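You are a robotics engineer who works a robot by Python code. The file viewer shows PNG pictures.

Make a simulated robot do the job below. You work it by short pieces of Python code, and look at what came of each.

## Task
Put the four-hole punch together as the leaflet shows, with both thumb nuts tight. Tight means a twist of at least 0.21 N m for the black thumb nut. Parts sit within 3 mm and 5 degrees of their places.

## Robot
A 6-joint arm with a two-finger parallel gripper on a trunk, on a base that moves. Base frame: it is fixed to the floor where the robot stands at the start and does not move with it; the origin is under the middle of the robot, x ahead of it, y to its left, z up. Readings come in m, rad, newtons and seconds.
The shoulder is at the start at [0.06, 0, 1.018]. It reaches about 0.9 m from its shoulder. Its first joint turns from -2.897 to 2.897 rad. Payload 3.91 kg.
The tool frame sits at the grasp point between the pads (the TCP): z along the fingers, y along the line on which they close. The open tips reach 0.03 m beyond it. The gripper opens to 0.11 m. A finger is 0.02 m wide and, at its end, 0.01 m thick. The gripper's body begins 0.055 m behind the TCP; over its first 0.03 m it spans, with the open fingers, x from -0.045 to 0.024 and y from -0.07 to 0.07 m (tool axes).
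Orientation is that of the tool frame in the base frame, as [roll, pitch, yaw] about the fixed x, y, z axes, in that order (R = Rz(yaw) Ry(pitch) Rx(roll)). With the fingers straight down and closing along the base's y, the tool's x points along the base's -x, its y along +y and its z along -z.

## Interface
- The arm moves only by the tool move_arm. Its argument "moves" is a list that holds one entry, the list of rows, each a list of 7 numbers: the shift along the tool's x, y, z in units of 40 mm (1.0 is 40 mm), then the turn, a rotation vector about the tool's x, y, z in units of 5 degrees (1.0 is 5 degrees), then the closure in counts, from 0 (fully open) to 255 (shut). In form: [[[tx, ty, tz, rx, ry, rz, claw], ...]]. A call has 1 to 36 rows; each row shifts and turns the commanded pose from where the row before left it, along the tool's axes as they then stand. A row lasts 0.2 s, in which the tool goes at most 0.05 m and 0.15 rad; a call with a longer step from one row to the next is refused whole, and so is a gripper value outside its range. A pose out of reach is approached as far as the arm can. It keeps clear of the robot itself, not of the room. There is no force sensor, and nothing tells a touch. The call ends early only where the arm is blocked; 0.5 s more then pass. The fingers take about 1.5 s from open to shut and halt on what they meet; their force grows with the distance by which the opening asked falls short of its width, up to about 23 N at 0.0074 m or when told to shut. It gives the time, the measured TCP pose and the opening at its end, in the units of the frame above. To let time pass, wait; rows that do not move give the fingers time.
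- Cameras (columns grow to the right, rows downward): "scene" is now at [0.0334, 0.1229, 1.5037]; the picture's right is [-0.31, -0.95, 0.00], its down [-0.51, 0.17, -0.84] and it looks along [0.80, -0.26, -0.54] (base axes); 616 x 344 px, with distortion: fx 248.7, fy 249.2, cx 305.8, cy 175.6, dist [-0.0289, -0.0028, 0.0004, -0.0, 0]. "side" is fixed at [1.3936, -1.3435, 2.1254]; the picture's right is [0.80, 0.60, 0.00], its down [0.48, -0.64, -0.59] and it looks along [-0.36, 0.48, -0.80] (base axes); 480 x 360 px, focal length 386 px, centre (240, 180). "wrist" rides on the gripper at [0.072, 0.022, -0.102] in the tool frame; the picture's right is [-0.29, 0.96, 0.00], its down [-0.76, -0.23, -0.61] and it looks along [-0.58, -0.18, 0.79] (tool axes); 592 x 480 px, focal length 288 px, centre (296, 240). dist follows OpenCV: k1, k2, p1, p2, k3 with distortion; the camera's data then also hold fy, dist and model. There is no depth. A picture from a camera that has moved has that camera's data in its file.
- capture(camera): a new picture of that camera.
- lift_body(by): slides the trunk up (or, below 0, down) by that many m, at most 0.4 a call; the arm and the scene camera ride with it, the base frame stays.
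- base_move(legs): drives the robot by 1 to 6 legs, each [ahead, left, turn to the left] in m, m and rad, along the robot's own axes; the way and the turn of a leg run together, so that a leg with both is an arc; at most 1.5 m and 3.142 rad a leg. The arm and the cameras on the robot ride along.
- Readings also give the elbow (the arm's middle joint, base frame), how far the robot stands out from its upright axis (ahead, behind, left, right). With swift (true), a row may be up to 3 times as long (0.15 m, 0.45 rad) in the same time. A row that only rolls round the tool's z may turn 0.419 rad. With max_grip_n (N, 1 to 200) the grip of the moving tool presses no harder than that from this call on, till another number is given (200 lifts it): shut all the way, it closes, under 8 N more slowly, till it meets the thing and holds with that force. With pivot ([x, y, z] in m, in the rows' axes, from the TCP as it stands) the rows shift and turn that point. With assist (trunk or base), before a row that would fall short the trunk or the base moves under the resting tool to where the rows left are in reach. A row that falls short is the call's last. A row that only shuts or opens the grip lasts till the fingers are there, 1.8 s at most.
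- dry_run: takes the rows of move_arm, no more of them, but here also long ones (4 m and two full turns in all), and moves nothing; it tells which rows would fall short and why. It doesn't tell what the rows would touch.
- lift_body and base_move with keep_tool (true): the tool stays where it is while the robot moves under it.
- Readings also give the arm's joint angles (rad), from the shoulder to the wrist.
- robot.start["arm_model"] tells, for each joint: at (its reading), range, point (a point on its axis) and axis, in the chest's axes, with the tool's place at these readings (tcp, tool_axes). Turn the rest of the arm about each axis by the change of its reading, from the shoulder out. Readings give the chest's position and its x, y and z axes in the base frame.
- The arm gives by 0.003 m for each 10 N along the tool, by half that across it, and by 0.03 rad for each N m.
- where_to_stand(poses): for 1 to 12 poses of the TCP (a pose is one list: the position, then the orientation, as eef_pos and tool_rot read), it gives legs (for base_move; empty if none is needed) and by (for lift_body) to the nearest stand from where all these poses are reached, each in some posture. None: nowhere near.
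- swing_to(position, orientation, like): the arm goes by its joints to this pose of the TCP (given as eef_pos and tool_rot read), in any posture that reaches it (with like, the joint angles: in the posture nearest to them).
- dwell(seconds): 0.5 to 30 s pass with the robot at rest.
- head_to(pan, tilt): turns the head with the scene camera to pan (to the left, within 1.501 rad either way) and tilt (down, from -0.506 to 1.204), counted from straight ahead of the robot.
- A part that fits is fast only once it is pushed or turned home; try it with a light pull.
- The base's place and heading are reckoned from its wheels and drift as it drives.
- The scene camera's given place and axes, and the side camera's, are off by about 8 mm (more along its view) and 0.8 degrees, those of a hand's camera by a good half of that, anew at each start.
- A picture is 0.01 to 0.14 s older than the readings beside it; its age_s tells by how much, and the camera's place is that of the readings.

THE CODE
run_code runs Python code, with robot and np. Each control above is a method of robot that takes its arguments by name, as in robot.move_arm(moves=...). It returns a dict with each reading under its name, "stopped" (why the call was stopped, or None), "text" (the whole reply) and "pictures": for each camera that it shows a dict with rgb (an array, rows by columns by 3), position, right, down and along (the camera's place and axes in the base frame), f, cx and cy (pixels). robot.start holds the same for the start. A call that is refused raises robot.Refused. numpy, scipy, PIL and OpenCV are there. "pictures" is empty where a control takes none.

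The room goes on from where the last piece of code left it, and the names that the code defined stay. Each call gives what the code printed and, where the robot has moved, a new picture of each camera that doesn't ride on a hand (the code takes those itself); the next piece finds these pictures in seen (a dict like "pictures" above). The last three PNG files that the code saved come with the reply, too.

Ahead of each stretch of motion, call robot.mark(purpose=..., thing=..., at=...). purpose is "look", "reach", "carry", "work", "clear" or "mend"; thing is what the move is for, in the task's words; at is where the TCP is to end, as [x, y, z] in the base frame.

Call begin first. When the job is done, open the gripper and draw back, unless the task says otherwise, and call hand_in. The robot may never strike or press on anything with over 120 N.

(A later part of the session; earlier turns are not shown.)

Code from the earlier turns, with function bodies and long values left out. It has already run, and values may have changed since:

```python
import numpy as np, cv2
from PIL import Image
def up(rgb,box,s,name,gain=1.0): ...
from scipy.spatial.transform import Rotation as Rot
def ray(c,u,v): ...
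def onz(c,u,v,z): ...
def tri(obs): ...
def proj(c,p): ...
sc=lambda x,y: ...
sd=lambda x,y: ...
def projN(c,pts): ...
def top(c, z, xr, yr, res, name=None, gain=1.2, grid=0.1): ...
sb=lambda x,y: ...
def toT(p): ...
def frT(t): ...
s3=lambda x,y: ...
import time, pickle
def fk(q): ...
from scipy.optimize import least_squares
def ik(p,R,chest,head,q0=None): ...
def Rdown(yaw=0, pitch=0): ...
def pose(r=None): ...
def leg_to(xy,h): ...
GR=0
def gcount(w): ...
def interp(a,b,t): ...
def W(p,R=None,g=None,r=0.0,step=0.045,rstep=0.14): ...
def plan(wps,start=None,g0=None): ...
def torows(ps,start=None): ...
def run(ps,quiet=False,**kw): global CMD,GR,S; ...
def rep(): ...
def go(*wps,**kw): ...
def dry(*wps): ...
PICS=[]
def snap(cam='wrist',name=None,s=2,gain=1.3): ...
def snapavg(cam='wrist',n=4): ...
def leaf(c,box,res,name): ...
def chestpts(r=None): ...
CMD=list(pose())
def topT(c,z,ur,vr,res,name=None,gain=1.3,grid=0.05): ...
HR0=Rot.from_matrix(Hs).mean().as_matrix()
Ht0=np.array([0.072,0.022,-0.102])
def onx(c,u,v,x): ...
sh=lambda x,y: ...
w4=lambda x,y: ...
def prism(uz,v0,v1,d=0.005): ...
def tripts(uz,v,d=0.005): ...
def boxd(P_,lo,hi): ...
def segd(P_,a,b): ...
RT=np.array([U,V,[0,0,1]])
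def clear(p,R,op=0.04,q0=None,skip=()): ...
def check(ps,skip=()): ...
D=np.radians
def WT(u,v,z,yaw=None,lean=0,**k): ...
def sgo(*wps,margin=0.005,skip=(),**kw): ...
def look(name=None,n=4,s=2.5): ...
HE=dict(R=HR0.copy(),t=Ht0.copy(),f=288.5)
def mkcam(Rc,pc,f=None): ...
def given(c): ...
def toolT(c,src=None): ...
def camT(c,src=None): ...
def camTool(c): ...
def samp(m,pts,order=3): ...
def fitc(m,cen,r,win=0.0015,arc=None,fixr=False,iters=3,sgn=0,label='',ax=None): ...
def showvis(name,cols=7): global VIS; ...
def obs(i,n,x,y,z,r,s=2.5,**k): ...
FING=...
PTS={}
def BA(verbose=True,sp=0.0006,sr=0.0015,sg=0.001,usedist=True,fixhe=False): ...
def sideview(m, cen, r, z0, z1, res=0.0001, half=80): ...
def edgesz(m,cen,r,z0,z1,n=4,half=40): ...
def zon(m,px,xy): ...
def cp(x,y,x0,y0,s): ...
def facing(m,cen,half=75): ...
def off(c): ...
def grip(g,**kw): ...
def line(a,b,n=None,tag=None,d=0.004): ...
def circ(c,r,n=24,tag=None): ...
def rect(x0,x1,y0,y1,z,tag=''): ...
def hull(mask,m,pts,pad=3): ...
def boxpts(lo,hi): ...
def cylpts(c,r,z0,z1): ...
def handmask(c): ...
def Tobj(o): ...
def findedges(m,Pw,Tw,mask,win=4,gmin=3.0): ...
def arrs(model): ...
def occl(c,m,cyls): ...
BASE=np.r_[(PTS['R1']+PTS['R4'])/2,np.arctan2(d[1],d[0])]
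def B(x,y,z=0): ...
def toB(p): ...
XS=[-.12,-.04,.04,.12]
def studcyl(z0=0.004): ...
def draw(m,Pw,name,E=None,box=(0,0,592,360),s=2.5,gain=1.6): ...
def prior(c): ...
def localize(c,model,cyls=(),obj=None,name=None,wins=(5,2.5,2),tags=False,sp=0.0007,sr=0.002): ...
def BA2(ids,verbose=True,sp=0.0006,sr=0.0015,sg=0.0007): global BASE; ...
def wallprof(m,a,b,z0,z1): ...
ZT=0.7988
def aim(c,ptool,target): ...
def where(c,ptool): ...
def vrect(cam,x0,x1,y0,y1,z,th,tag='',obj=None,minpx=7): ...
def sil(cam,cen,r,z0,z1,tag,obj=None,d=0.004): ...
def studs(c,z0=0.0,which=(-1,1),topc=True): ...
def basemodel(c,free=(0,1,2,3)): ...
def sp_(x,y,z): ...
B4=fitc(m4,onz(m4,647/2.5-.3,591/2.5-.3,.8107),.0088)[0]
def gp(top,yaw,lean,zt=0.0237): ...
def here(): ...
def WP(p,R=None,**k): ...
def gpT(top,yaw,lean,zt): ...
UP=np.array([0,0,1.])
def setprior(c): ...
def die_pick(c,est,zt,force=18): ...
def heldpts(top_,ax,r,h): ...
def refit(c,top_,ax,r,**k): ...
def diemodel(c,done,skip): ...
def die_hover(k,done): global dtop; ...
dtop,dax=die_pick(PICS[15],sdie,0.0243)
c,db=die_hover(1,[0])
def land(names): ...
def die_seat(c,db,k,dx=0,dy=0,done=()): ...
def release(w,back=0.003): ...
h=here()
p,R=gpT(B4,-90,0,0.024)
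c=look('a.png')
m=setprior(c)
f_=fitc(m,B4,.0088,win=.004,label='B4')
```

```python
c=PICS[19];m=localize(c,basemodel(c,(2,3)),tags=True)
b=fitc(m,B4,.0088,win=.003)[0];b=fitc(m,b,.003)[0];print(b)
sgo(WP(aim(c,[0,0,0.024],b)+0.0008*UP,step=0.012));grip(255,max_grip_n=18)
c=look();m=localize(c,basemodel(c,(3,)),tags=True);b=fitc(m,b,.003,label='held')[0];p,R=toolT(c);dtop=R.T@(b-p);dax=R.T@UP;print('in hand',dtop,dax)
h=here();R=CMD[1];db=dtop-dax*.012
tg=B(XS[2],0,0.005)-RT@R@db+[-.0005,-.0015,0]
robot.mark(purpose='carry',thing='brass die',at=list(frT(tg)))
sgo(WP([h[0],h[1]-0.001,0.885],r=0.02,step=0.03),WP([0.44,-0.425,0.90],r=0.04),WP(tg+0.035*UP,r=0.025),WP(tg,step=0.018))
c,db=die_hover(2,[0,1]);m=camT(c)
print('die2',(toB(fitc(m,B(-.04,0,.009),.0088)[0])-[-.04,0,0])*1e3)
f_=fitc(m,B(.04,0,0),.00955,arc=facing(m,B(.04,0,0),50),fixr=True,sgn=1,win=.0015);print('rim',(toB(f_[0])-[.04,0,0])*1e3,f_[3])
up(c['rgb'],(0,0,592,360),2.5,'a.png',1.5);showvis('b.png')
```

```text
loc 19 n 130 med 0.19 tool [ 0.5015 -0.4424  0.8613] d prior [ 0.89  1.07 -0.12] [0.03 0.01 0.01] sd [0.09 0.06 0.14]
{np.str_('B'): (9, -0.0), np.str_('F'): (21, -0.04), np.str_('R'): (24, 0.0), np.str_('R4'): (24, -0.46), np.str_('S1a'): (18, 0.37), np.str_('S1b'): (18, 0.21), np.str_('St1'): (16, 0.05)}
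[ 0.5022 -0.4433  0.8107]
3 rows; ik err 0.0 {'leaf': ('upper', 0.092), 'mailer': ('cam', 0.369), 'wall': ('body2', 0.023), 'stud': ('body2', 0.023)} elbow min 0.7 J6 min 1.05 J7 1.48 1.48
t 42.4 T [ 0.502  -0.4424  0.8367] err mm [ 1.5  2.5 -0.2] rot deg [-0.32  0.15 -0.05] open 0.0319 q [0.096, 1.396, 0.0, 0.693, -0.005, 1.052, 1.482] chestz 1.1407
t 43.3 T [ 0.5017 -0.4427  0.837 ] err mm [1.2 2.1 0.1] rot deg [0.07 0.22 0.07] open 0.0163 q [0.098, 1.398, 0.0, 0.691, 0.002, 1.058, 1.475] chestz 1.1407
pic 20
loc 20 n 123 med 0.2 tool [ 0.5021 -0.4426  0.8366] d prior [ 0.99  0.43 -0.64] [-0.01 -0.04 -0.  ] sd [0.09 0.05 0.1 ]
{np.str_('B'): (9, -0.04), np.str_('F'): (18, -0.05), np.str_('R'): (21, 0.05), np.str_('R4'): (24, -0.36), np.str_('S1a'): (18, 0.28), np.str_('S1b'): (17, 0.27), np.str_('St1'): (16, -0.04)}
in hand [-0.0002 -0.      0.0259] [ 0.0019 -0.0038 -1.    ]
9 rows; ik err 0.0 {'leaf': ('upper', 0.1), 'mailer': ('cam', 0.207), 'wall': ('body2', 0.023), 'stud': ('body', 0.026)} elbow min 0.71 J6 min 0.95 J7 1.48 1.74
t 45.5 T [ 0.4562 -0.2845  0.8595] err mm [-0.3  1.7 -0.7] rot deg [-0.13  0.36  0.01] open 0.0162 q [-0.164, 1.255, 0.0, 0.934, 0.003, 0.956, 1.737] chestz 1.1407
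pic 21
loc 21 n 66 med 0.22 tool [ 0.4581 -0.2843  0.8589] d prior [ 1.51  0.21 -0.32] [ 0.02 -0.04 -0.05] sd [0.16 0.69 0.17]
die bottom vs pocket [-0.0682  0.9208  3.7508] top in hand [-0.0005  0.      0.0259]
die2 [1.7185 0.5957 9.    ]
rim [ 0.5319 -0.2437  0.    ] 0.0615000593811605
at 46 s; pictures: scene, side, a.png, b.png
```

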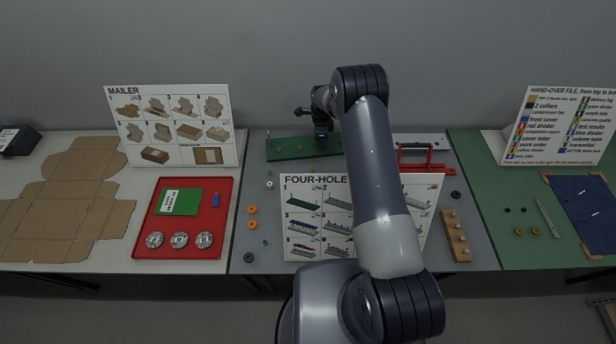

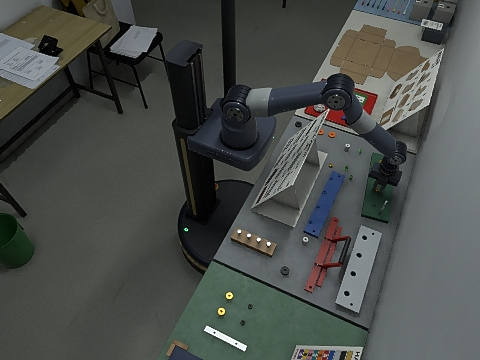

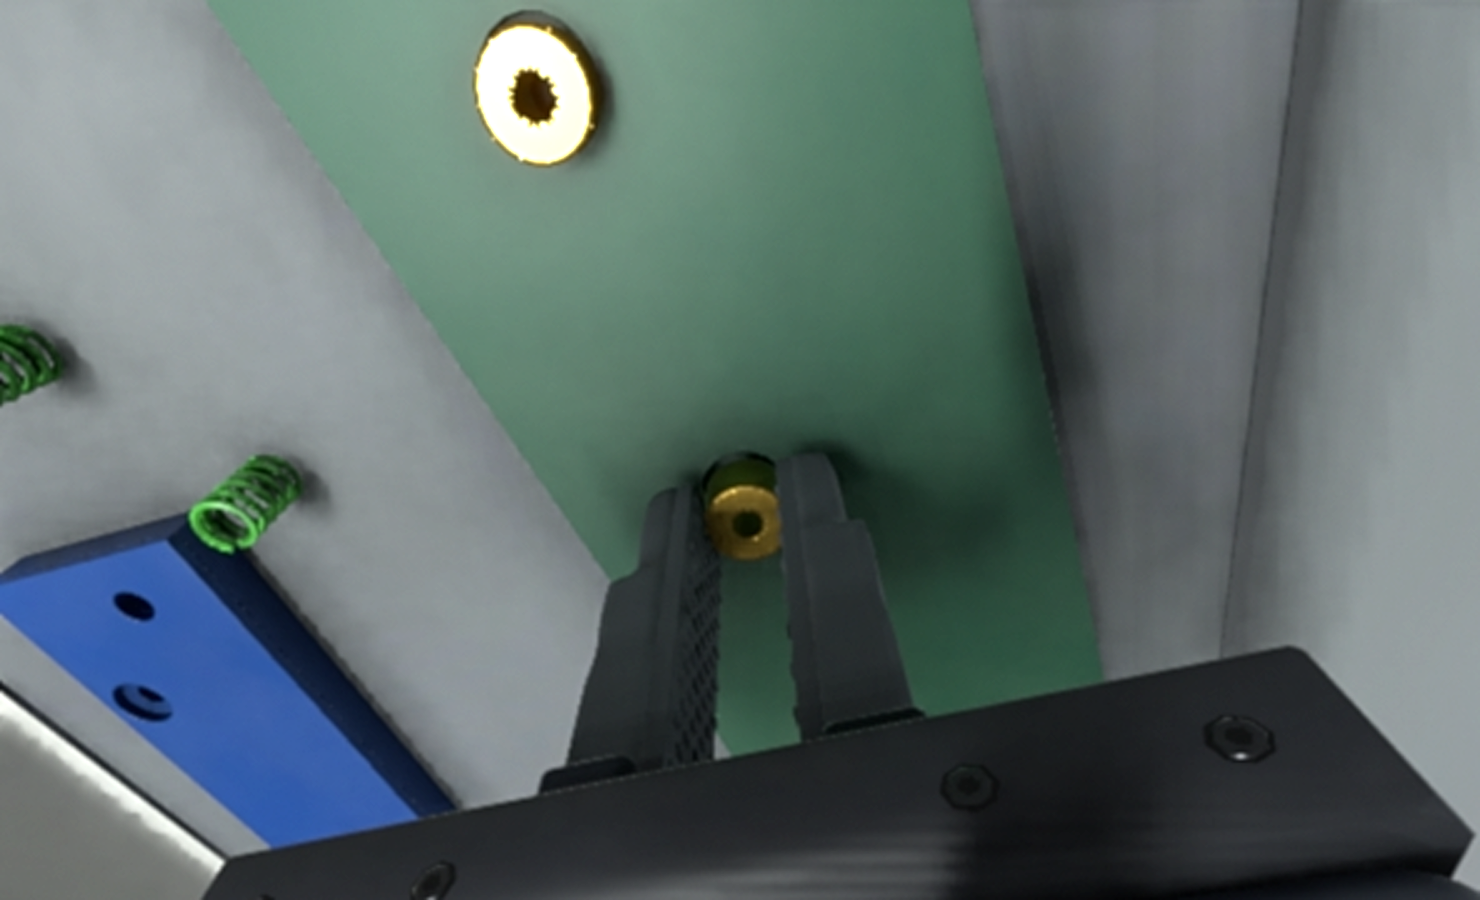

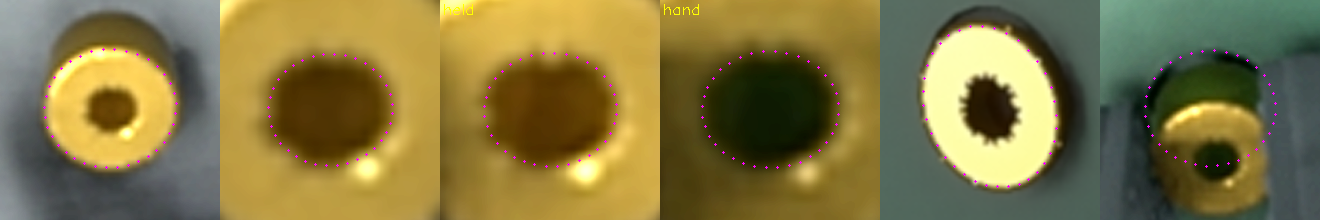

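```python
c=die_seat(c,db,2,0.0006,-0.0003,[0,1]);m=camT(c)
print('die2',(toB(fitc(m,B(-.04,0,.009),.0088)[0])-[-.04,0,0])*1e3)
m=localize(PICS[19],basemodel(PICS[19],(2,3)));print(fitc(m,B(.12,0,0),.0097)[:2],B(.12,0,0));VIS=[]
```

```text
4 rows; ik err 0.0 {'leaf': ('fore', 0.106), 'mailer': ('cam', 0.208), 'wall': ('body2', 0.068), 'stud': ('body', 0.055)} elbow min 0.95 J6 min 0.93 J7 1.74 1.74
t 46.5 T [ 0.4574 -0.2842  0.8537] err mm [2.  2.8 3.8] rot deg [ 0.07  0.22 -0.05] open 0.0163 q [-0.164, 1.265, 0.0, 0.934, 0.005, 0.946, 1.735] chestz 1.142
pic 22
loc 22 n 62 med 0.15 tool [ 0.4572 -0.2844  0.8533] d prior [ 0.05  0.01 -0.32] [-0.01 -0.    0.03] sd [0.15 0.69 0.15]
die bottom vs pocket [-0.1636  0.1126 -1.8365] top in hand [ 0.0001 -0.0003  0.0259] cmd-act [-1.8181 -2.6917 -3.4145]
die2 [2.2417 0.5806 9.    ]
loc 19 n 130 med 0.19 tool [ 0.5015 -0.4424  0.8613] d prior [ 0.89  1.07 -0.12] [0.03 0.01 0.01] sd [0.09 0.06 0.14]
(array([ 0.4682, -0.3642,  0.8172]), np.float64(0.009676175440738283)) [ 0.468  -0.3642  0.8172]
at 47 s; pictures: scene, side, a.png
```

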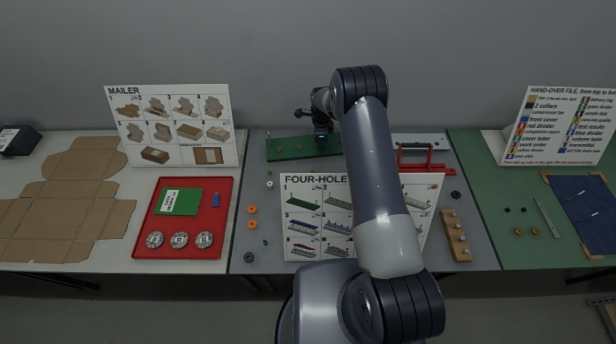

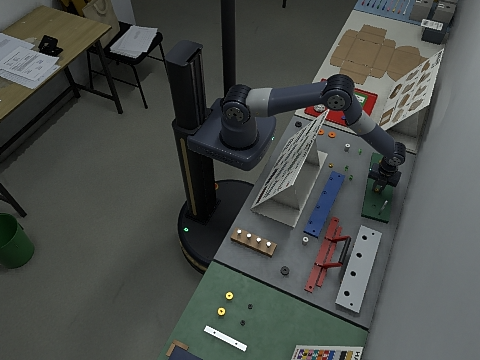

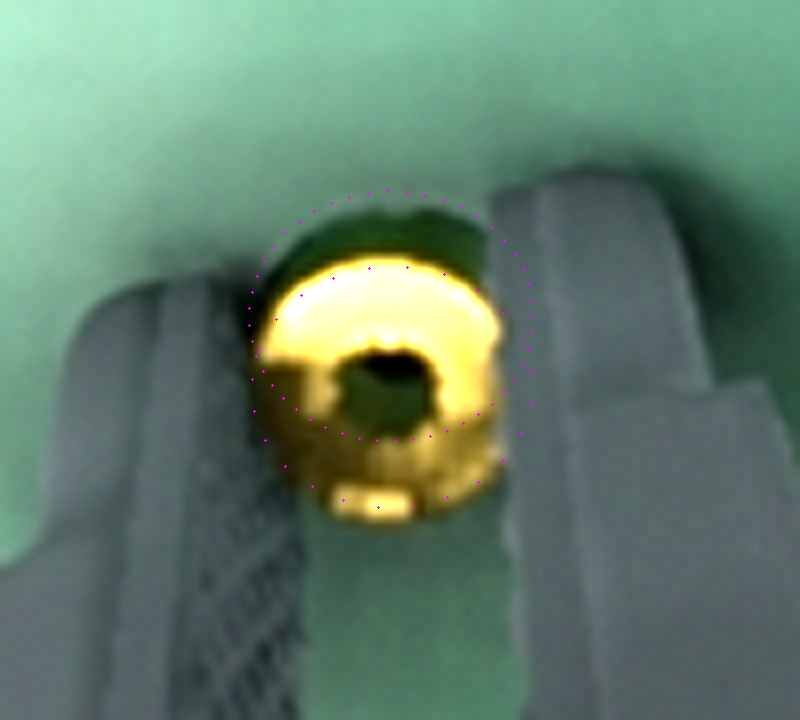

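```python
c=PICS[22];mt=camTool(c)
for tl in (0,8,14,20,26):
    ax=np.array([np.sin(D(tl)),0,-np.cos(D(tl))]);e1=np.cross(ax,[0,1,0]);e2=np.array([0,1.,0])
    f_=fitc(mt,[0,0,0.0259],.0088,ax=(e1,e2),win=.0012,label=str(tl));print(tl,f_)
m=camT(c);f_=fitc(m,B(.041,0,0),.0097,arc=facing(m,B(.04,0,0),45),fixr=True,sgn=1,win=.0015,label='rim');print('rim',(toB(f_[0])-[.04,0,0])*1e3,f_[3])
for i in(21,22):
    m=localize(PICS[i],diemodel(PICS[i],[0,1],2)+land(['bH1','bP1']),tags=True)
    print('die2',(toB(fitc(m,B(-.04,0,.009),.0088)[0])-[-.04,0,0])*1e3,(toB(where(PICS[i],db))-[XS[2],0,0])*1e3)
showvis('b.png');up(c['rgb'],(265,170,335,240),14,'a.png',1.5)
```

```text
0 (array([-0.    , -0.0006,  0.0259]), np.float64(0.009184708228903242), array([297.2768, 208.9701]), 0.19529431896446148)
8 (array([ 0.0001, -0.0005,  0.0259]), np.float64(0.00872559294060089), array([297.3806, 208.7416]), 0.11534213816153807)
14 (array([ 0.0001, -0.0004,  0.0259]), np.float64(0.008459320956847462), array([297.5504, 208.5868]), 0.12324841752744038)
20 (array([ 0.0002, -0.0004,  0.026 ]), np.float64(0.008291634415613973), array([297.5039, 208.4644]), 0.11627007390888675)
26 (array([ 0.0002, -0.0005,  0.026 ]), np.float64(0.008225384972548225), array([297.3353, 208.4354]), 0.14675122100212834)
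rim [ 1.2412 -0.0858  0.    ] 0.07282775250679746
loc 21 n 114 med 0.23 tool [ 0.4581 -0.2841  0.8588] d prior [ 1.43  0.36 -0.4 ] [ 0.03 -0.11 -0.04] sd [0.09 0.24 0.16]
{np.str_('B'): (38, -0.01), np.str_('F'): (28, 0.06), np.str_('bH1'): (24, 0.24), np.str_('bP1'): (24, 0.54)}
die2 [1.5636 0.5667 9.    ] [-0.2275  0.9027  3.6716]
loc 22 n 111 med 0.19 tool [ 0.4571 -0.2837  0.8533] d prior [-0.11  0.69 -0.38] [ 0.02 -0.08  0.02] sd [0.08 0.22 0.14]
{np.str_('B'): (35, 0.03), np.str_('F'): (28, 0.04), np.str_('bH1'): (24, 0.21), np.str_('bP1'): (24, 0.6)}
die2 [1.5417 0.5815 9.    ] [-0.8685  0.0951 -1.9011]
at 47 s; pictures: b.png, a.png
```

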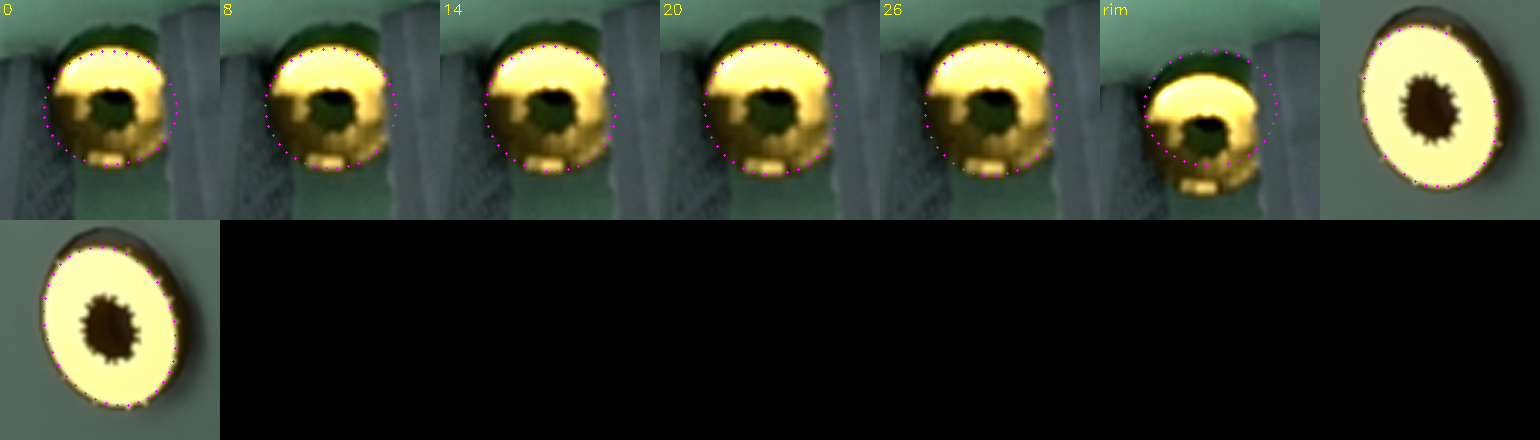

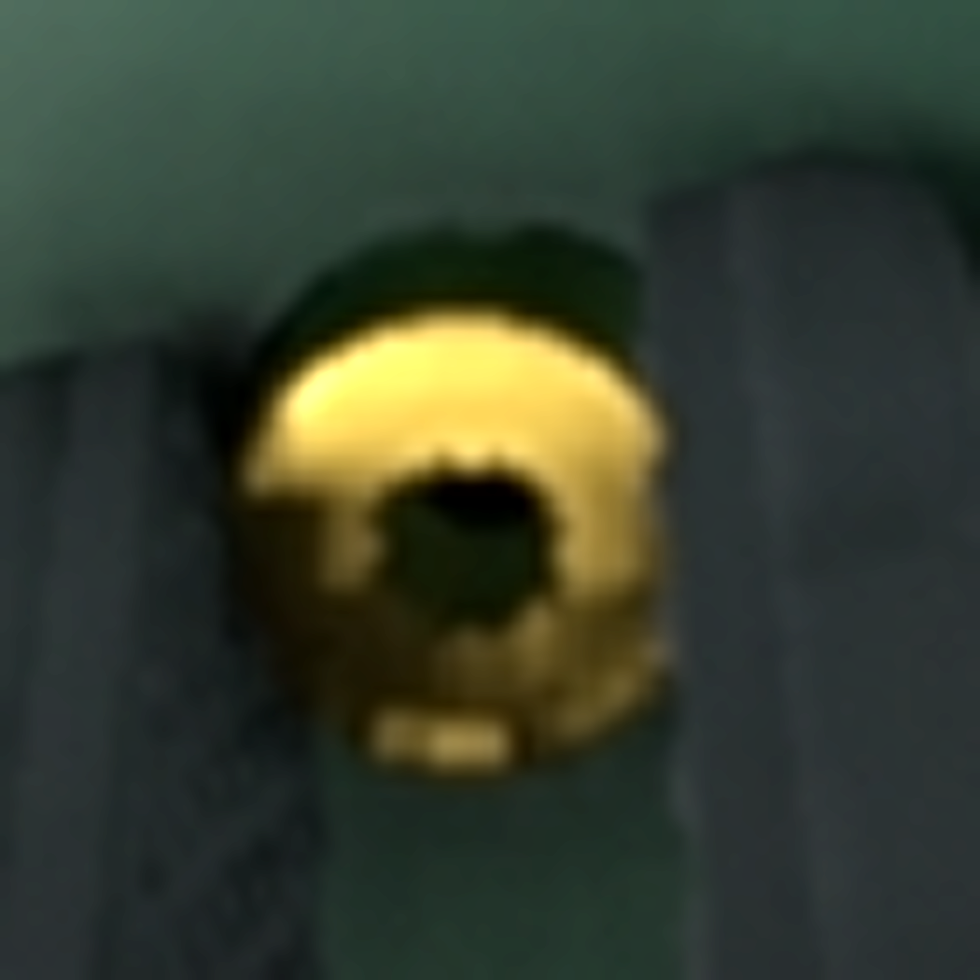

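```python
robot.mark(purpose='mend',thing='brass die',at=list(frT(here()+0.003*UP)))
release(0.032,0.003);rep()
c=look();m=localize(c,diemodel(c,[0,1],2)+land(['bH1','bP1']))
print('die2',(toB(fitc(m,B(-.04,0,.009),.0088)[0])-[-.04,0,0])*1e3)
f_=fitc(m,B(.04,0,.009),.0088,win=.003);print('die3',(toB(f_[0])-[.04,0,0])*1e3,f_[1:])
draw(m,np.array([B(*a) for a,b,t in circ((XS[2],0,0),.0097,48)+circ((XS[2],0,0.009),.009)]),'a.png',box=(255,165,345,245),s=12,gain=2.2);showvis('b.png')
```

```text
t 47.4 T [ 0.4563 -0.2843  0.8513] err mm [ 0.8  2.8 -1.6] rot deg [ 0.05  0.34 -0.05] open 0.032 q [-0.164, 1.267, 0.0, 0.935, 0.003, 0.942, 1.735] chestz 1.1411
pic 23
loc 23 n 111 med 0.17 tool [ 0.4572 -0.2844  0.8513] d prior [ 1.23  0.05 -0.2 ] [-0.04 -0.12  0.05] sd [0.07 0.2  0.13]
die2 [1.4833 0.6086 9.    ]
die3 [-0.6694 -0.3189  9.    ] (np.float64(0.008853631577681566), array([297.4802, 209.6358]), 0.2967955327228391)
at 47 s; pictures: scene, side, a.png, b.png
```

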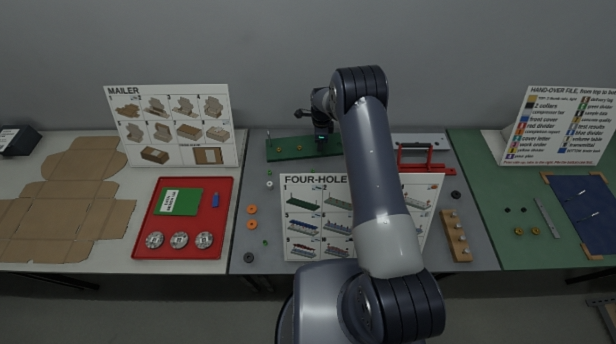

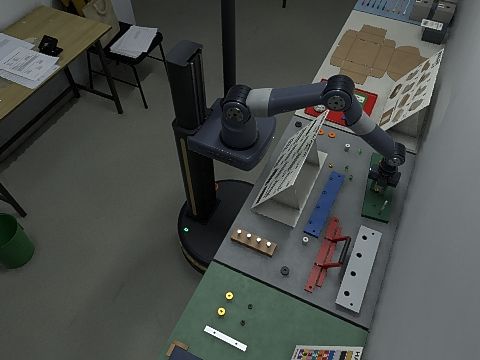

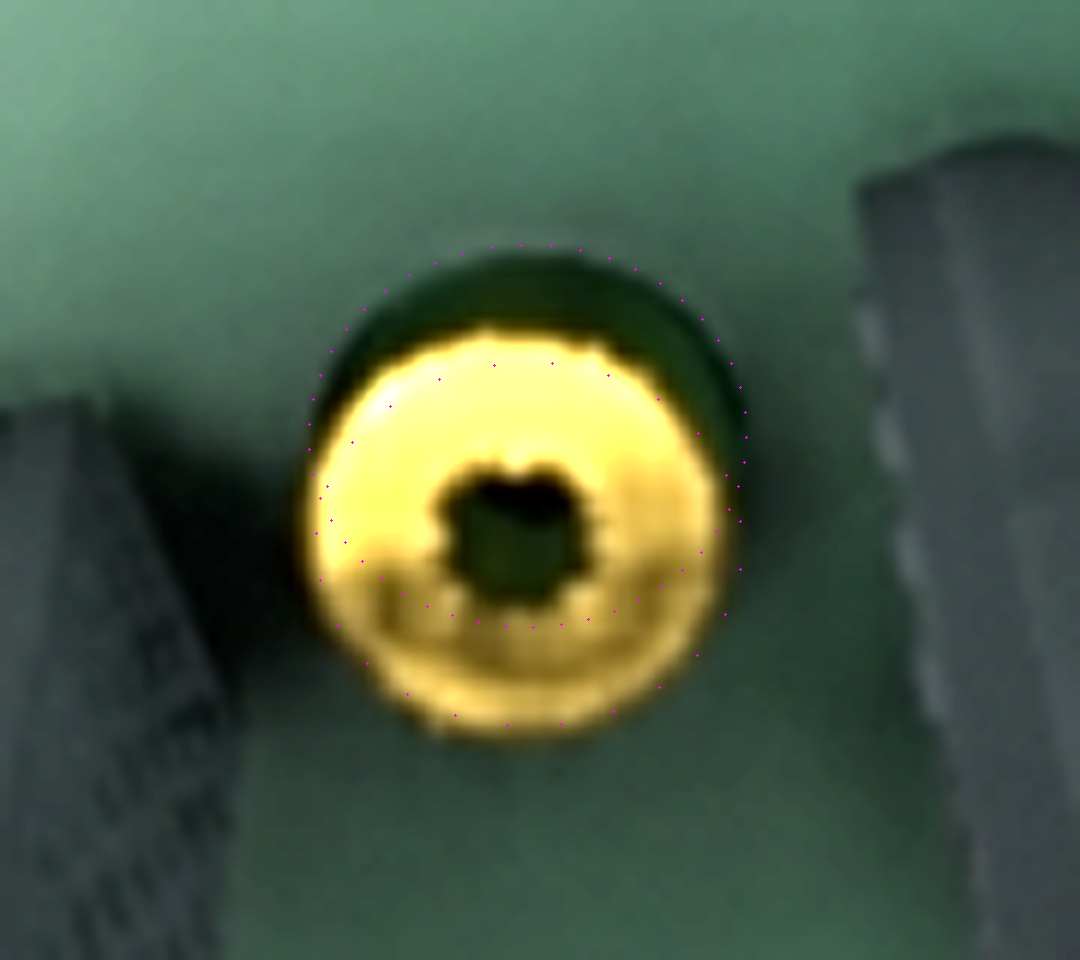

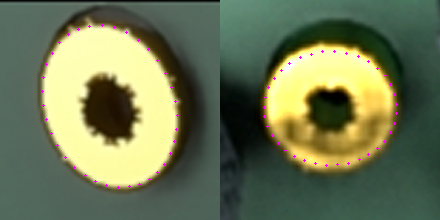

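```python
EX=B(1,0)-B(0,0);EY=B(0,1)-B(0,0)
grip(255,max_grip_n=10)
c=look();m=localize(c,diemodel(c,[0,1],2)+land(['bH1','bP1']));p_a=toolT(c)[0]
sgo(WP(here()-0.0013*EX))
c=look();m=localize(c,diemodel(c,[0,1],2)+land(['bH1','bP1']));print('moved',(toB(toolT(c)[0])-toB(p_a))*1e3)
f_=fitc(m,B(.04,0,.009),.0088,win=.003);print('die3',(toB(f_[0])-[.04,0,0])*1e3,f_[1:]);VIS=[]
draw(m,np.array([B(*a) for a,b,t in circ((XS[2],0,0),.0097,48)+circ((XS[2],0,0.009),.009)]),'a.png',box=(255,165,345,245),s=12,gain=2.2)
```

```text
t 48.8 T [ 0.4549 -0.2841  0.8516] err mm [-0.6  2.9 -1.3] rot deg [-0.12  0.01 -0.05] open 0.0162 q [-0.166, 1.264, 0.0, 0.942, 0.0, 0.935, 1.74] chestz 1.1412
pic 24
loc 24 n 109 med 0.18 tool [ 0.4566 -0.2841  0.8518] d prior [1.14 0.4  0.15] [-0.01 -0.13  0.04] sd [0.08 0.2  0.14]
1 rows; ik err 0.0 {'leaf': ('fore', 0.108), 'mailer': ('cam', 0.207), 'wall': ('body2', 0.068), 'stud': ('body', 0.056)} elbow min 0.95 J6 min 0.93 J7 1.74 1.74
t 49.3 T [ 0.4569 -0.2839  0.8525] err mm [ 1.7  1.8 -0.4] rot deg [-0.14  0.12 -0.05] open 0.0162 q [-0.166, 1.265, 0.0, 0.937, 0.0, 0.939, 1.74] chestz 1.1412
pic 25
loc 25 n 111 med 0.19 tool [ 0.4575 -0.2837  0.8518] d prior [ 0.55  0.65 -0.44] [ 0.01 -0.13  0.03] sd [0.08 0.21 0.14]
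moved [-0.3239  0.8797  0.0118]
die3 [-1.536  -0.0196  9.    ] (np.float64(0.009245209478689361), array([297.0247, 208.7988]), 0.24531576767690932)
at 49 s; pictures: scene, side, a.png
```

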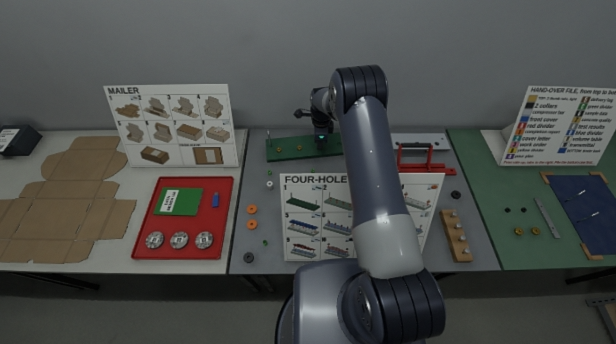

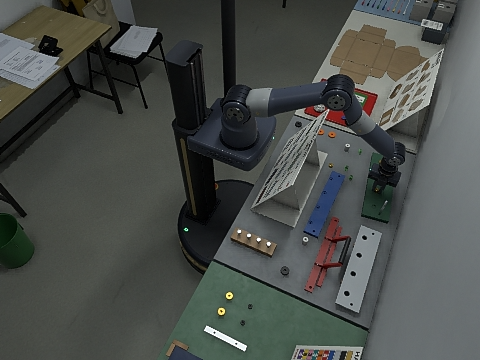

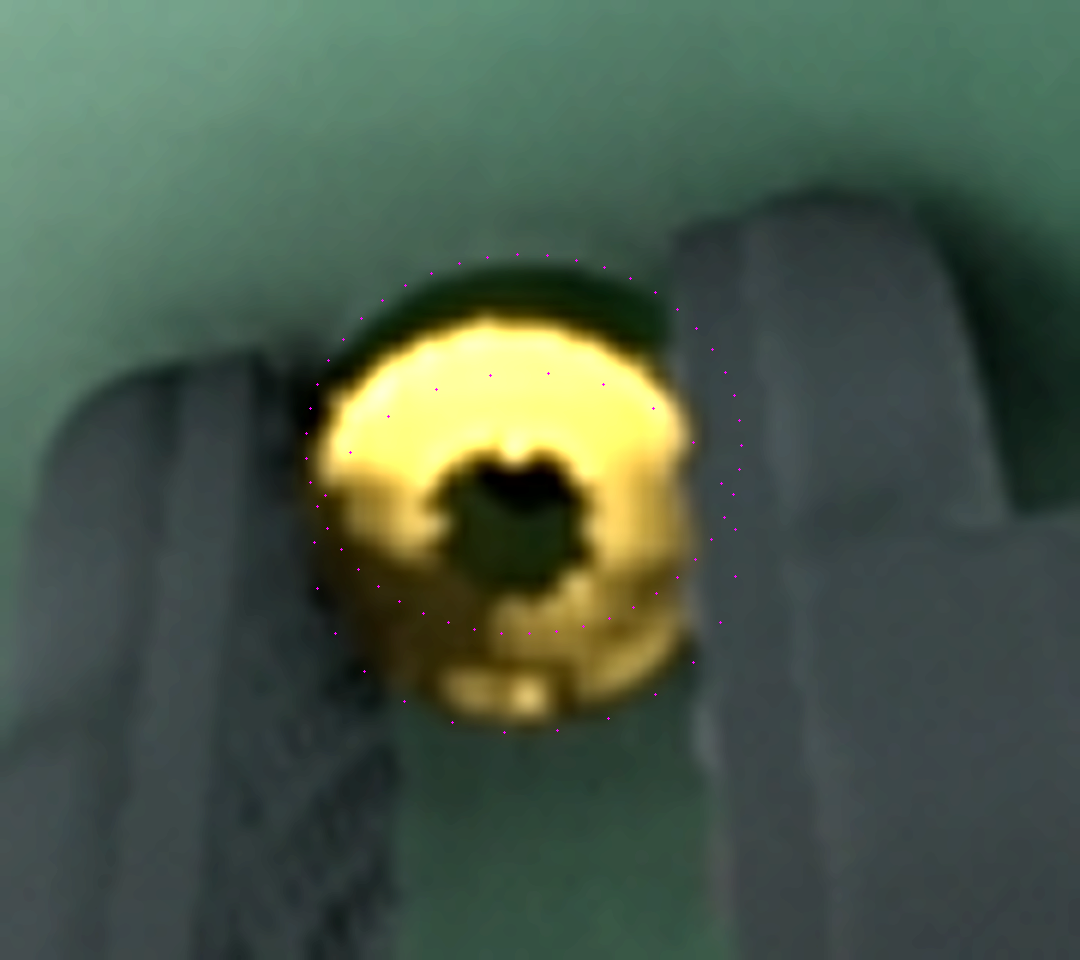

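```python
def rectB(m,cen,half,res,gamma=1.0,gain=1.0,circs=()):
    xs=np.arange(-half,half,res);X,Y=np.meshgrid(xs,xs[::-1])
    pts=B(*cen)+X[...,None]*EX+Y[...,None]*EY
    u,v=projN(m,pts);im=cv2.remap(m['rgb'],u.astype(np.float32),v.astype(np.float32),cv2.INTER_CUBIC)
    im=(np.clip(im/255.*gain,0,1)**gamma*255).astype(np.uint8)
    for cc,r in circs:
        for a,b,t in circ(cc,r,36):
            o=m['position'];q=B(*a);q=o+(q-o)*(B(*cen)[2]-o[2])/(q[2]-o[2]);q=toB(q)-cen
            cv2.circle(im,(int(round((q[0]+half)/res)),int(round((half-q[1])/res-1))),1,(255,0,255),-1)
    return im
ims=[]
localize(PICS[18],diemodel(PICS[18],[0],1)+land(['bH1','bP1']))
for i,k in((17,0),(18,0),(21,1),(23,1),(23,2),(21,2)):
    m=camT(PICS[i]);print(i,toB(m['position']))
    ims.append(rectB(m,(XS[k],0,.009),.015,.00006,0.55,1.2,[((XS[k],0,.009),.009),((XS[k],0,0),.0097),((XS[k],0,-.003),.003)]))
Image.fromarray(np.vstack([np.hstack(ims[:3]),np.hstack(ims[3:])])).save('a.png')
```

```text
loc 18 n 111 med 0.11 tool [ 0.447  -0.2002  0.8512] d prior [ 0.54  0.8  -1.8 ] [-0.03 -0.1   0.02] sd [0.09 0.33 0.11]
17 [-0.1354  0.0327  0.1194]
18 [-0.1354  0.0351  0.1156]
21 [-0.0315  0.032   0.1412]
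23 [-0.0312  0.031   0.1338]
23 [-0.0312  0.031   0.1338]
21 [-0.0315  0.032   0.1412]
at 49 s; pictures: a.png
```

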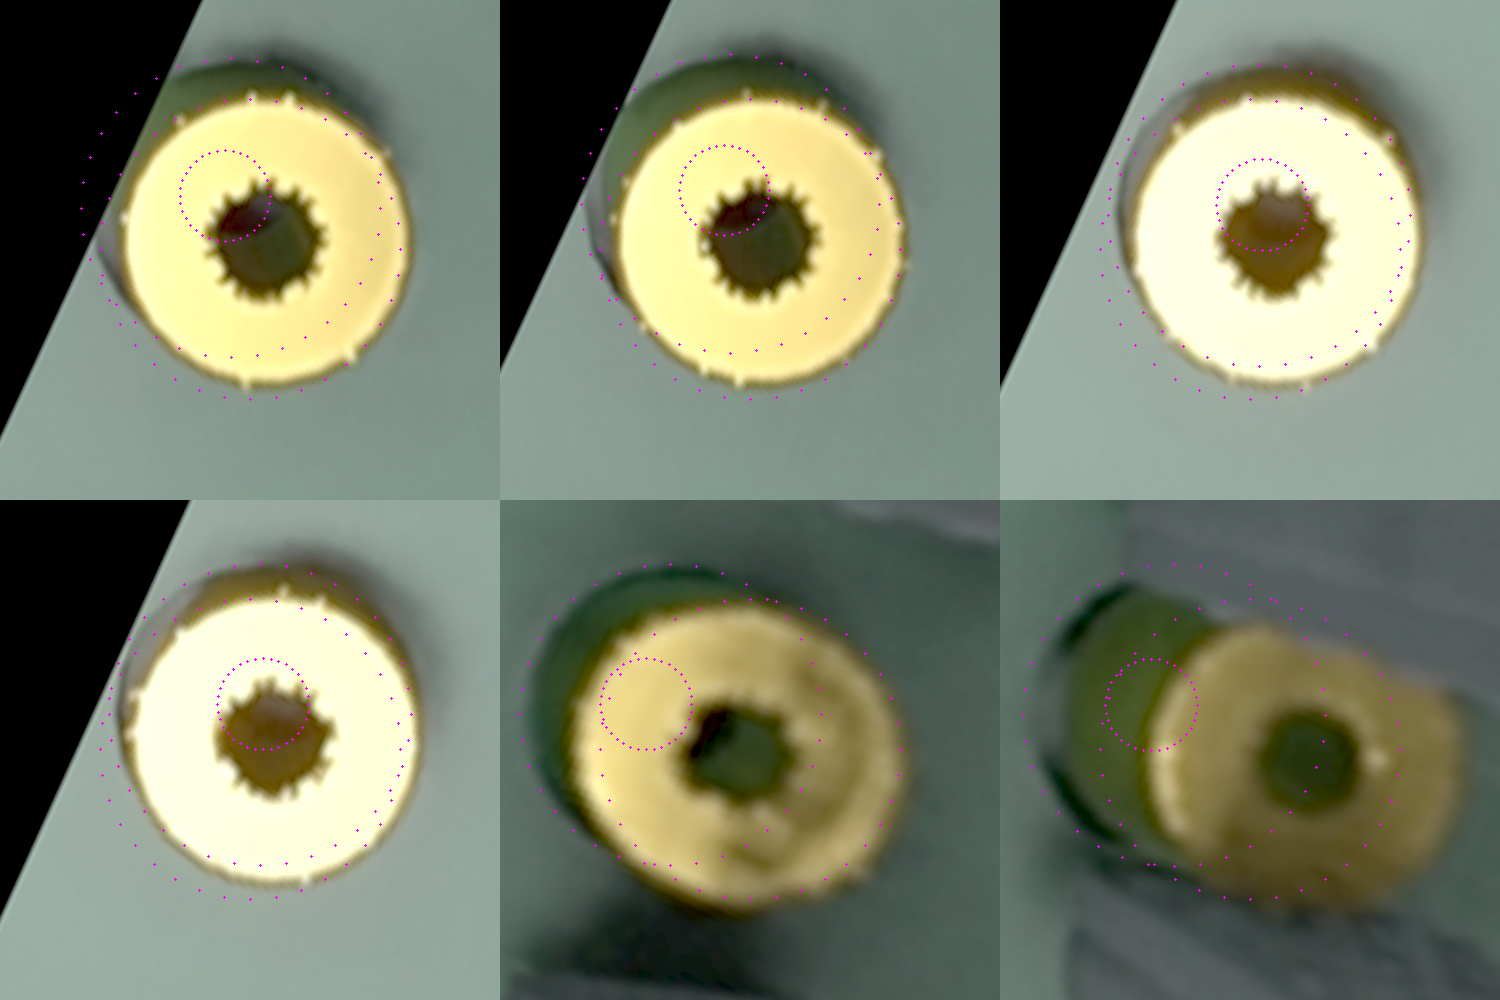

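```python
def objcam(m,obj):
    Ro,to=Tobj(obj);return dict(m,position=Ro.T@(m['position']-to),right=Ro.T@m['right'],down=Ro.T@m['down'],along=Ro.T@m['along'])
d=PTS['bP3']-PTS['bP1'];a_=np.arctan2(d[1],d[0]);BLUE=np.r_[PTS['bP1']+0.12*np.array([np.cos(a_),np.sin(a_),0]),a_]
mb=objcam(camT(PICS[4]),BLUE)
for p_ in[(802,173),(824,286),(279,342),(333,425)]:print(onz(mb,*cp(*p_,0,0,2.5),0))
Ro,to=Tobj(BLUE);print(Ro.T@(PTS['bH1']-to))
mb=objcam(camT(PICS[17]),BLUE)
for p_ in[(241,743),(402,708)]:print(onz(mb,*cp(*p_,0,0,2.5),0))
mb=objcam(camT(PICS[21]),BLUE)
print(onz(mb,*cp(168,540,0,0,2.5),0))
# straightness of long edges
for i in(17,21,23):
    c=PICS[i];Pm,E,n,tg,Tm=c['edges']
    for t in 'FB':
        e=E[tg==t];e0=e-e.mean(0);dd=np.linalg.svd(e0)[2];s=e0@dd[0];r_=e0@dd[1];co=np.polyfit(s/100,r_,2);print(i,t,'sag px/100px^2',co[0].round(3),'rms',np.std(r_-np.polyval(co,s/100)).round(2),np.ptp(s).round())
```

```text
[-0.1642 -0.0115  0.    ]
[-0.1642  0.0481  0.    ]
[ 0.1638 -0.0097  0.    ]
[0.1645 0.0463 0.    ]
[-0.1499  0.0249 -0.0005]
[-0.1647 -0.0087  0.    ]
[-0.1648  0.0494  0.    ]
[-0.1645  0.0488  0.    ]
17 F sag px/100px^2 -0.002 rms 0.1 374.0
17 B sag px/100px^2 0.039 rms 0.13 259.0
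21 F sag px/100px^2 -0.103 rms 0.19 261.0
21 B sag px/100px^2 0.153 rms 0.48 265.0
23 F sag px/100px^2 0.033 rms 0.15 342.0
23 B sag px/100px^2 0.088 rms 0.22 252.0
at 49 s; pictures: none, as the robot has not moved
```

```python
from scipy.sparse import lil_matrix
BE=[-.165,.165,-.010,.048];BT=0.014
def bluemodel(c,obj=None):
    obj=BLUE if obj is None else obj
    M=vrect(camT(c),*BE,0,BT,'b',obj=obj,minpx=6);M=[x for x in M if not x[2].endswith('b') or x[2]=='b']
    for x in XS:M+=circ((x,0,0),.0079,tag='bP')
    for s in(-1,1):M+=circ((s*.15,.025,0),.0047,16,tag='bH')
    return M
def getedges(c,model,obj,cyls=(),w=2.5):
    Ro,to=Tobj(obj);Pm,Tm,tg=arrs(model);m=camT(c)
    ok,E,n=findedges(m,Pm@Ro.T+to,Tm@Ro.T,occl(c,m,cyls),w,4.0);return (Pm[ok],E[ok],n[ok],tg[ok],Tm[ok])
SPR=[np.array(x) for x in[(0.337,-0.098),(0.308,-0.216),(0.340,-0.258),(0.0705,-0.106)]]
def sprcyl():return [cylpts(s,.009,ZT,ZT+.027) for s in SPR]
free={4:(0,1,2,3),6:(0,1,2,3),7:(0,1,2,3),10:(1,2,3),11:(1,2,3),12:(1,2,3),17:(2,3),18:(2,3),19:(2,3),20:(3,),21:(3,),23:(3,)}
def collect():
    for i in free:
        c=PICS[i];c['E']={'base':getedges(c,basemodel(c,free[i]),BASE),'blue':getedges(c,bluemodel(c),BLUE,sprcyl()+studcyl())}
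def BA3(ids,lens=False,sp=0.0007,sr=0.0015):
    global BASE,BLUE
    tags=sorted({(o,t) for i in ids for o in PICS[i]['E'] for t in PICS[i]['E'][o][3]})
    grp=lambda t:'R' if t[0]=='R' and len(t)==2 and t[1].isdigit() else ('St' if t[:2]=='St' else ('S' if t[0]=='S' else t))
    gs=sorted({grp(t) for o,t in tags});G0=21;N0=G0+len(gs)
    pr={i:prior(PICS[i]) for i in ids};B0,L0=BASE.copy(),BLUE.copy();FP=np.array([a for a,b in FING]);FX=np.array([b for a,b in FING])
    gi={(i,o):np.array([gs.index(grp(t)) for t in PICS[i]['E'][o][3]],int) for i in ids for o in PICS[i]['E']}
    def cam_(x,R,p):
        Rh=Rot.from_rotvec(x[:3]).as_matrix()@HR0;m=mkcam(R@Rh,p+R@(Ht0+x[3:6]),288.5+x[6]*1e3)
        m['cx']+=x[18]*1e3;m['cy']+=x[19]*1e3;m['fy']=m['f']+x[20]*1e3;m['dist']=[x[17],0,0,0,0];return m
    def f(x,det=False):
        res=[];dd={};ob={'base':B0+x[9:13],'blue':L0+x[13:17]}
        for k,i in enumerate(ids):
            dp=x[N0+6*k:N0+6*k+6];m=cam_(x,Rot.from_rotvec(dp[3:]).as_matrix()@pr[i][1],pr[i][0]+dp[:3]);res+=[dp[:3]/sp,dp[3:]/sr];dd[i]=[]
            for o,(Pm,E,n,tg,Tm) in PICS[i]['E'].items():
                if len(Pm)==0:continue
                Ro,to=Tobj(ob[o]);nout=np.c_[Tm[:,1],-Tm[:,0],0*Tm[:,0]]
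                e=((np.array(projN(m,(Pm+nout*x[G0+gi[i,o]][:,None])@Ro.T+to)).T-E)*n).sum(1);res.append(np.sign(e)*np.sqrt(np.log1p((e/.4)**2))*.4/.6);dd[i].append((o,len(e),float(np.median(np.abs(e)).round(2))))
        e=np.array(projN(cam_(x,np.eye(3),np.zeros(3)),FP*[1+x[8]*100,1,1]+[0,0,x[7]])).T-FX
        res+=[e.ravel()/0.5,x[:3]/0.006,x[3:6]/0.003,[x[6]*1e3/(3 if lens else 0.3),x[7]/0.0005,x[8]/0.0004],x[G0:N0]/0.001,x[17:21]/(np.array([.02,.003,.003,.002]) if lens else 1e-6)]
        return dd if det else np.concatenate(res)
    x0=np.zeros(N0+6*len(ids));x0[:3]=Rot.from_matrix(HE['R']@HR0.T).as_rotvec();x0[3:6]=HE['t']-Ht0
    for k,i in enumerate(ids):p,R=toolT(PICS[i]);x0[N0+6*k:N0+6*k+6]=np.r_[p-pr[i][0],Rot.from_matrix(R@pr[i][1].T).as_rotvec()]
    s=least_squares(f,x0,x_scale=1e-3,max_nfev=30);x=s.x;sd_=np.sqrt(np.diag(np.linalg.inv(s.jac.T@s.jac)))
    print('cost',round(s.cost,1),'rot',np.degrees(x[:3]),'t',Ht0+x[3:6],sd_[3:6]*1e3,'f',288.5+x[6]*1e3,sd_[6]*1e3,'k1,dcx,dcy,dfy',x[17],x[18:21]*1e3,sd_[17],sd_[18:21]*1e3)
    print({g:round(float(x[G0+k]*1e3),2) for k,g in enumerate(gs)});print(B0+x[9:13],L0+x[13:17])
    if not lens:
        HE.update(R=Rot.from_rotvec(x[:3]).as_matrix()@HR0,t=Ht0+x[3:6],f=288.5+x[6]*1e3);BASE=B0+x[9:13];BLUE=L0+x[13:17];dd=f(x,True)
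        for k,i in enumerate(ids):
            dp=x[N0+6*k:N0+6*k+6];PICS[i]['ref']=(pr[i][0]+dp[:3],Rot.from_rotvec(dp[3:]).as_matrix()@pr[i][1]);print(i,(dp[:3]*1e3).round(2),np.degrees(dp[3:]).round(2),dd[i])
    return {g:x[G0+k] for k,g in enumerate(gs)}
collect();t0=time.time();g=BA3(list(free));print(time.time()-t0)
collect();g=BA3(list(free));BA3(list(free),True)
c=PICS[21];Ro,to=Tobj(BLUE);draw(camT(c),c['E']['blue'][0]@Ro.T+to,'a.png',c['E']['blue'][1],box=(0,170,200,360),s=6)
```

```text
Traceback (most recent call last):
  File "code41", line 18, in collect
    c=PICS[i];c['E']={'base':getedges(c,basemodel(c,free[i]),BASE),'blue':getedges(c,bluemodel(c),BLUE,sprcyl()+studcyl())}
                                                                          ~~~~~~~~^^^^^^^^^^^^^^^^^^^^^^^^^^^^^^^^^^^^^^^^
  File "code41", line 12, in getedges
    ok,E,n=findedges(m,Pm@Ro.T+to,Tm@Ro.T,occl(c,m,cyls),w,4.0);return (Pm[ok],E[ok],n[ok],tg[ok],Tm[ok])
                                          ~~~~^^^^^^^^^^
  File "code21", line 36, in occl
    for pts in cyls:hull(mask,m,pts,2)
                    ~~~~^^^^^^^^^^^^^^
  File "code21", line 11, in hull
    h=cv2.convexHull(np.c_[u,v][ok].clip(-3000,3000).astype(np.int32));cv2.fillConvexPoly(mask,h,1);cv2.polylines(mask,[h],True,1,2*pad)
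                                                                       ~~~~~~~~~~~~~~~~~~^^^^^^^^^^
cv2.error: OpenCV(4.12.0) /io/opencv/modules/imgproc/src/drawing.cpp:2404: error: (-215:Assertion failed) points.checkVector(2, CV_32S) >= 0 in function 'fillConvexPoly'
at 49 s; pictures: none, as the robot has not moved
```

```python
def hull(mask,m,pts,pad=3):
    pts=np.array(pts,float);u,v=projN(m,pts);ok=(pts-m['position'])@m['along']>0.005
    if ok.sum()<3:return
    h=cv2.convexHull(np.c_[u,v][ok].clip(-3000,3000).astype(np.int32));cv2.fillConvexPoly(mask,h,1);cv2.polylines(mask,[h],True,1,2*pad)
collect();t0=time.time();g=BA3(list(free));print(time.time()-t0)
collect();g=BA3(list(free));BA3(list(free),True)
c=PICS[21];Ro,to=Tobj(BLUE);draw(camT(c),c['E']['blue'][0]@Ro.T+to,'a.png',c['E']['blue'][1],box=(0,170,200,360),s=6)
for i,k in((17,0),(18,0),(21,1),(23,1),(23,2)):print(i,k,(toB(fitc(camT(PICS[i]),B(XS[k],0,.009),.0088)[0])-[XS[k],0,0])*1e3)
for i,k in((17,1),(21,2)):
    m=camT(PICS[i]);f_=fitc(m,B(XS[k],0,0),.00965,arc=facing(m,B(XS[k],0,0),50),fixr=True,sgn=1,win=.0015);print('rim',i,(toB(f_[0])-[XS[k],0,0])*1e3)
VIS=[]
```

```text
cost 178.9 rot [ 0.0513 -0.2734 -0.1322] t [ 0.0743  0.0208 -0.0996] [0.2016 0.1741 0.5558] f 288.30388261180036 0.22169445693008946 k1,dcx,dcy,dfy 8.968510547303674e-10 [ 0.  0. -0.] 9.999993367846063e-07 [0.001 0.001 0.001]
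{np.str_('B'): -0.06, np.str_('F'): 0.21, np.str_('L'): 0.01, np.str_('Lb'): -0.21, np.str_('R'): 0.06, 'S': 0.0, 'St': -0.01, np.str_('bB'): -0.02, np.str_('bF'): 0.93, np.str_('bH'): -0.18, np.str_('bL'): -0.11, np.str_('bP'): -0.24, np.str_('bR'): -0.57}
[ 0.4511 -0.2458  0.8174 -1.4364] [ 0.2672 -0.425   0.8135 -1.5905]
4 [-0.73 -0.   -0.34] [-0.01  0.07 -0.  ] [('base', 223, 0.11), ('blue', 237, 0.11)]
6 [-1.41 -0.52  0.16] [ 0.03  0.02 -0.07] [('base', 296, 0.08), ('blue', 121, 0.15)]
7 [-0.77 -0.15  0.02] [-0.01 -0.   -0.03] [('base', 118, 0.07)]
10 [ 0.5  -0.99  0.97] [-0.02  0.03  0.02] [('base', 108, 0.17)]
11 [1.25 0.05 0.52] [0.02 0.01 0.01] [('base', 98, 0.19)]
12 [-0.35  0.41 -0.02] [ 0.01 -0.01  0.01] [('base', 97, 0.16)]
17 [0.17 0.67 0.09] [-0.05 -0.02  0.02] [('base', 78, 0.09), ('blue', 75, 0.09)]
18 [ 0.09  0.25 -1.46] [-0.03 -0.01  0.01] [('base', 73, 0.06), ('blue', 64, 0.1)]
19 [-0.07  0.59  0.25] [0.02 0.03 0.06] [('base', 129, 0.18), ('blue', 69, 0.09)]
20 [-0.06 -0.07 -0.31] [-0.02  0.   -0.04] [('base', 122, 0.19), ('blue', 40, 0.05)]
21 [ 0.79  0.05 -0.03] [ 0.03 -0.01 -0.04] [('base', 63, 0.21), ('blue', 98, 0.07)]
23 [ 0.59 -0.3   0.17] [-0.02 -0.01  0.04] [('base', 59, 0.12), ('blue', 89, 0.07)]
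12.168406009674072
cost 179.6 rot [ 0.0531 -0.2743 -0.1316] t [ 0.0743  0.0208 -0.0996] [0.2016 0.174  0.5558] f 288.2930053052913 0.22158538371158903 k1,dcx,dcy,dfy 8.296467073646884e-10 [ 0.  0. -0.] 9.999993304254408e-07 [0.001 0.001 0.001]
{np.str_('B'): -0.06, np.str_('F'): 0.21, np.str_('L'): 0.01, np.str_('Lb'): -0.21, np.str_('R'): 0.06, 'S': 0.0, 'St': -0.01, np.str_('bB'): -0.01, np.str_('bF'): 0.93, np.str_('bH'): -0.18, np.str_('bL'): -0.1, np.str_('bP'): -0.23, np.str_('bR'): -0.55}
[ 0.4511 -0.2458  0.8174 -1.4364] [ 0.2672 -0.425   0.8135 -1.5905]
4 [-0.74  0.   -0.34] [-0.01  0.07 -0.01] [('base', 223, 0.11), ('blue', 237, 0.12)]
6 [-1.39 -0.51  0.15] [ 0.03  0.02 -0.07] [('base', 296, 0.08), ('blue', 121, 0.14)]
7 [-0.77 -0.16  0.03] [-0.01 -0.   -0.03] [('base', 118, 0.06)]
10 [ 0.5  -1.    0.97] [-0.02  0.03  0.02] [('base', 108, 0.17)]
11 [1.25 0.04 0.52] [0.02 0.01 0.01] [('base', 98, 0.18)]
12 [-0.36  0.4  -0.03] [ 0.   -0.01  0.01] [('base', 98, 0.17)]
17 [0.17 0.69 0.09] [-0.05 -0.01  0.02] [('base', 77, 0.09), ('blue', 76, 0.09)]
18 [ 0.08  0.26 -1.46] [-0.03 -0.02  0.01] [('base', 72, 0.07), ('blue', 64, 0.1)]
19 [-0.06  0.58  0.26] [0.02 0.03 0.06] [('base', 129, 0.17), ('blue', 70, 0.09)]
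20 [-0.07 -0.09 -0.31] [-0.02  0.   -0.04] [('base', 122, 0.19), ('blue', 39, 0.07)]
21 [ 0.79  0.06 -0.03] [ 0.04 -0.01 -0.04] [('base', 63, 0.21), ('blue', 100, 0.08)]
23 [ 0.59 -0.29  0.18] [-0.02 -0.01  0.04] [('base', 59, 0.11), ('blue', 92, 0.07)]
cost 178.2 rot [ 0.0619 -0.2978 -0.1255] t [ 0.0742  0.0207 -0.0996] [0.226  0.1834 0.5731] f 288.0955125443926 0.36162970203552003 k1,dcx,dcy,dfy 0.00056997721834568 [-0.0225  0.2841 -0.1808] 0.0009048128231129044 [0.2969 0.3868 0.2051]
{np.str_('B'): -0.07, np.str_('F'): 0.16, np.str_('L'): 0.01, np.str_('Lb'): -0.19, np.str_('R'): 0.04, 'S': 0.0, 'St': -0.01, np.str_('bB'): -0.03, np.str_('bF'): 0.93, np.str_('bH'): -0.18, np.str_('bL'): -0.1, np.str_('bP'): -0.24, np.str_('bR'): -0.57}
[ 0.4511 -0.2458  0.8174 -1.4365] [ 0.2671 -0.425   0.8135 -1.5907]
17 0 [0.7955 0.4091 9.    ]
18 0 [0.7649 0.4335 9.    ]
21 1 [1.4294 0.4622 9.    ]
23 1 [1.3803 0.5064 9.    ]
23 2 [-0.688 -0.401  9.   ]
rim 17 [ 0.6167 -0.1833  0.    ]
rim 21 [ 0.3834 -0.3915  0.    ]
at 49 s; pictures: a.png
```

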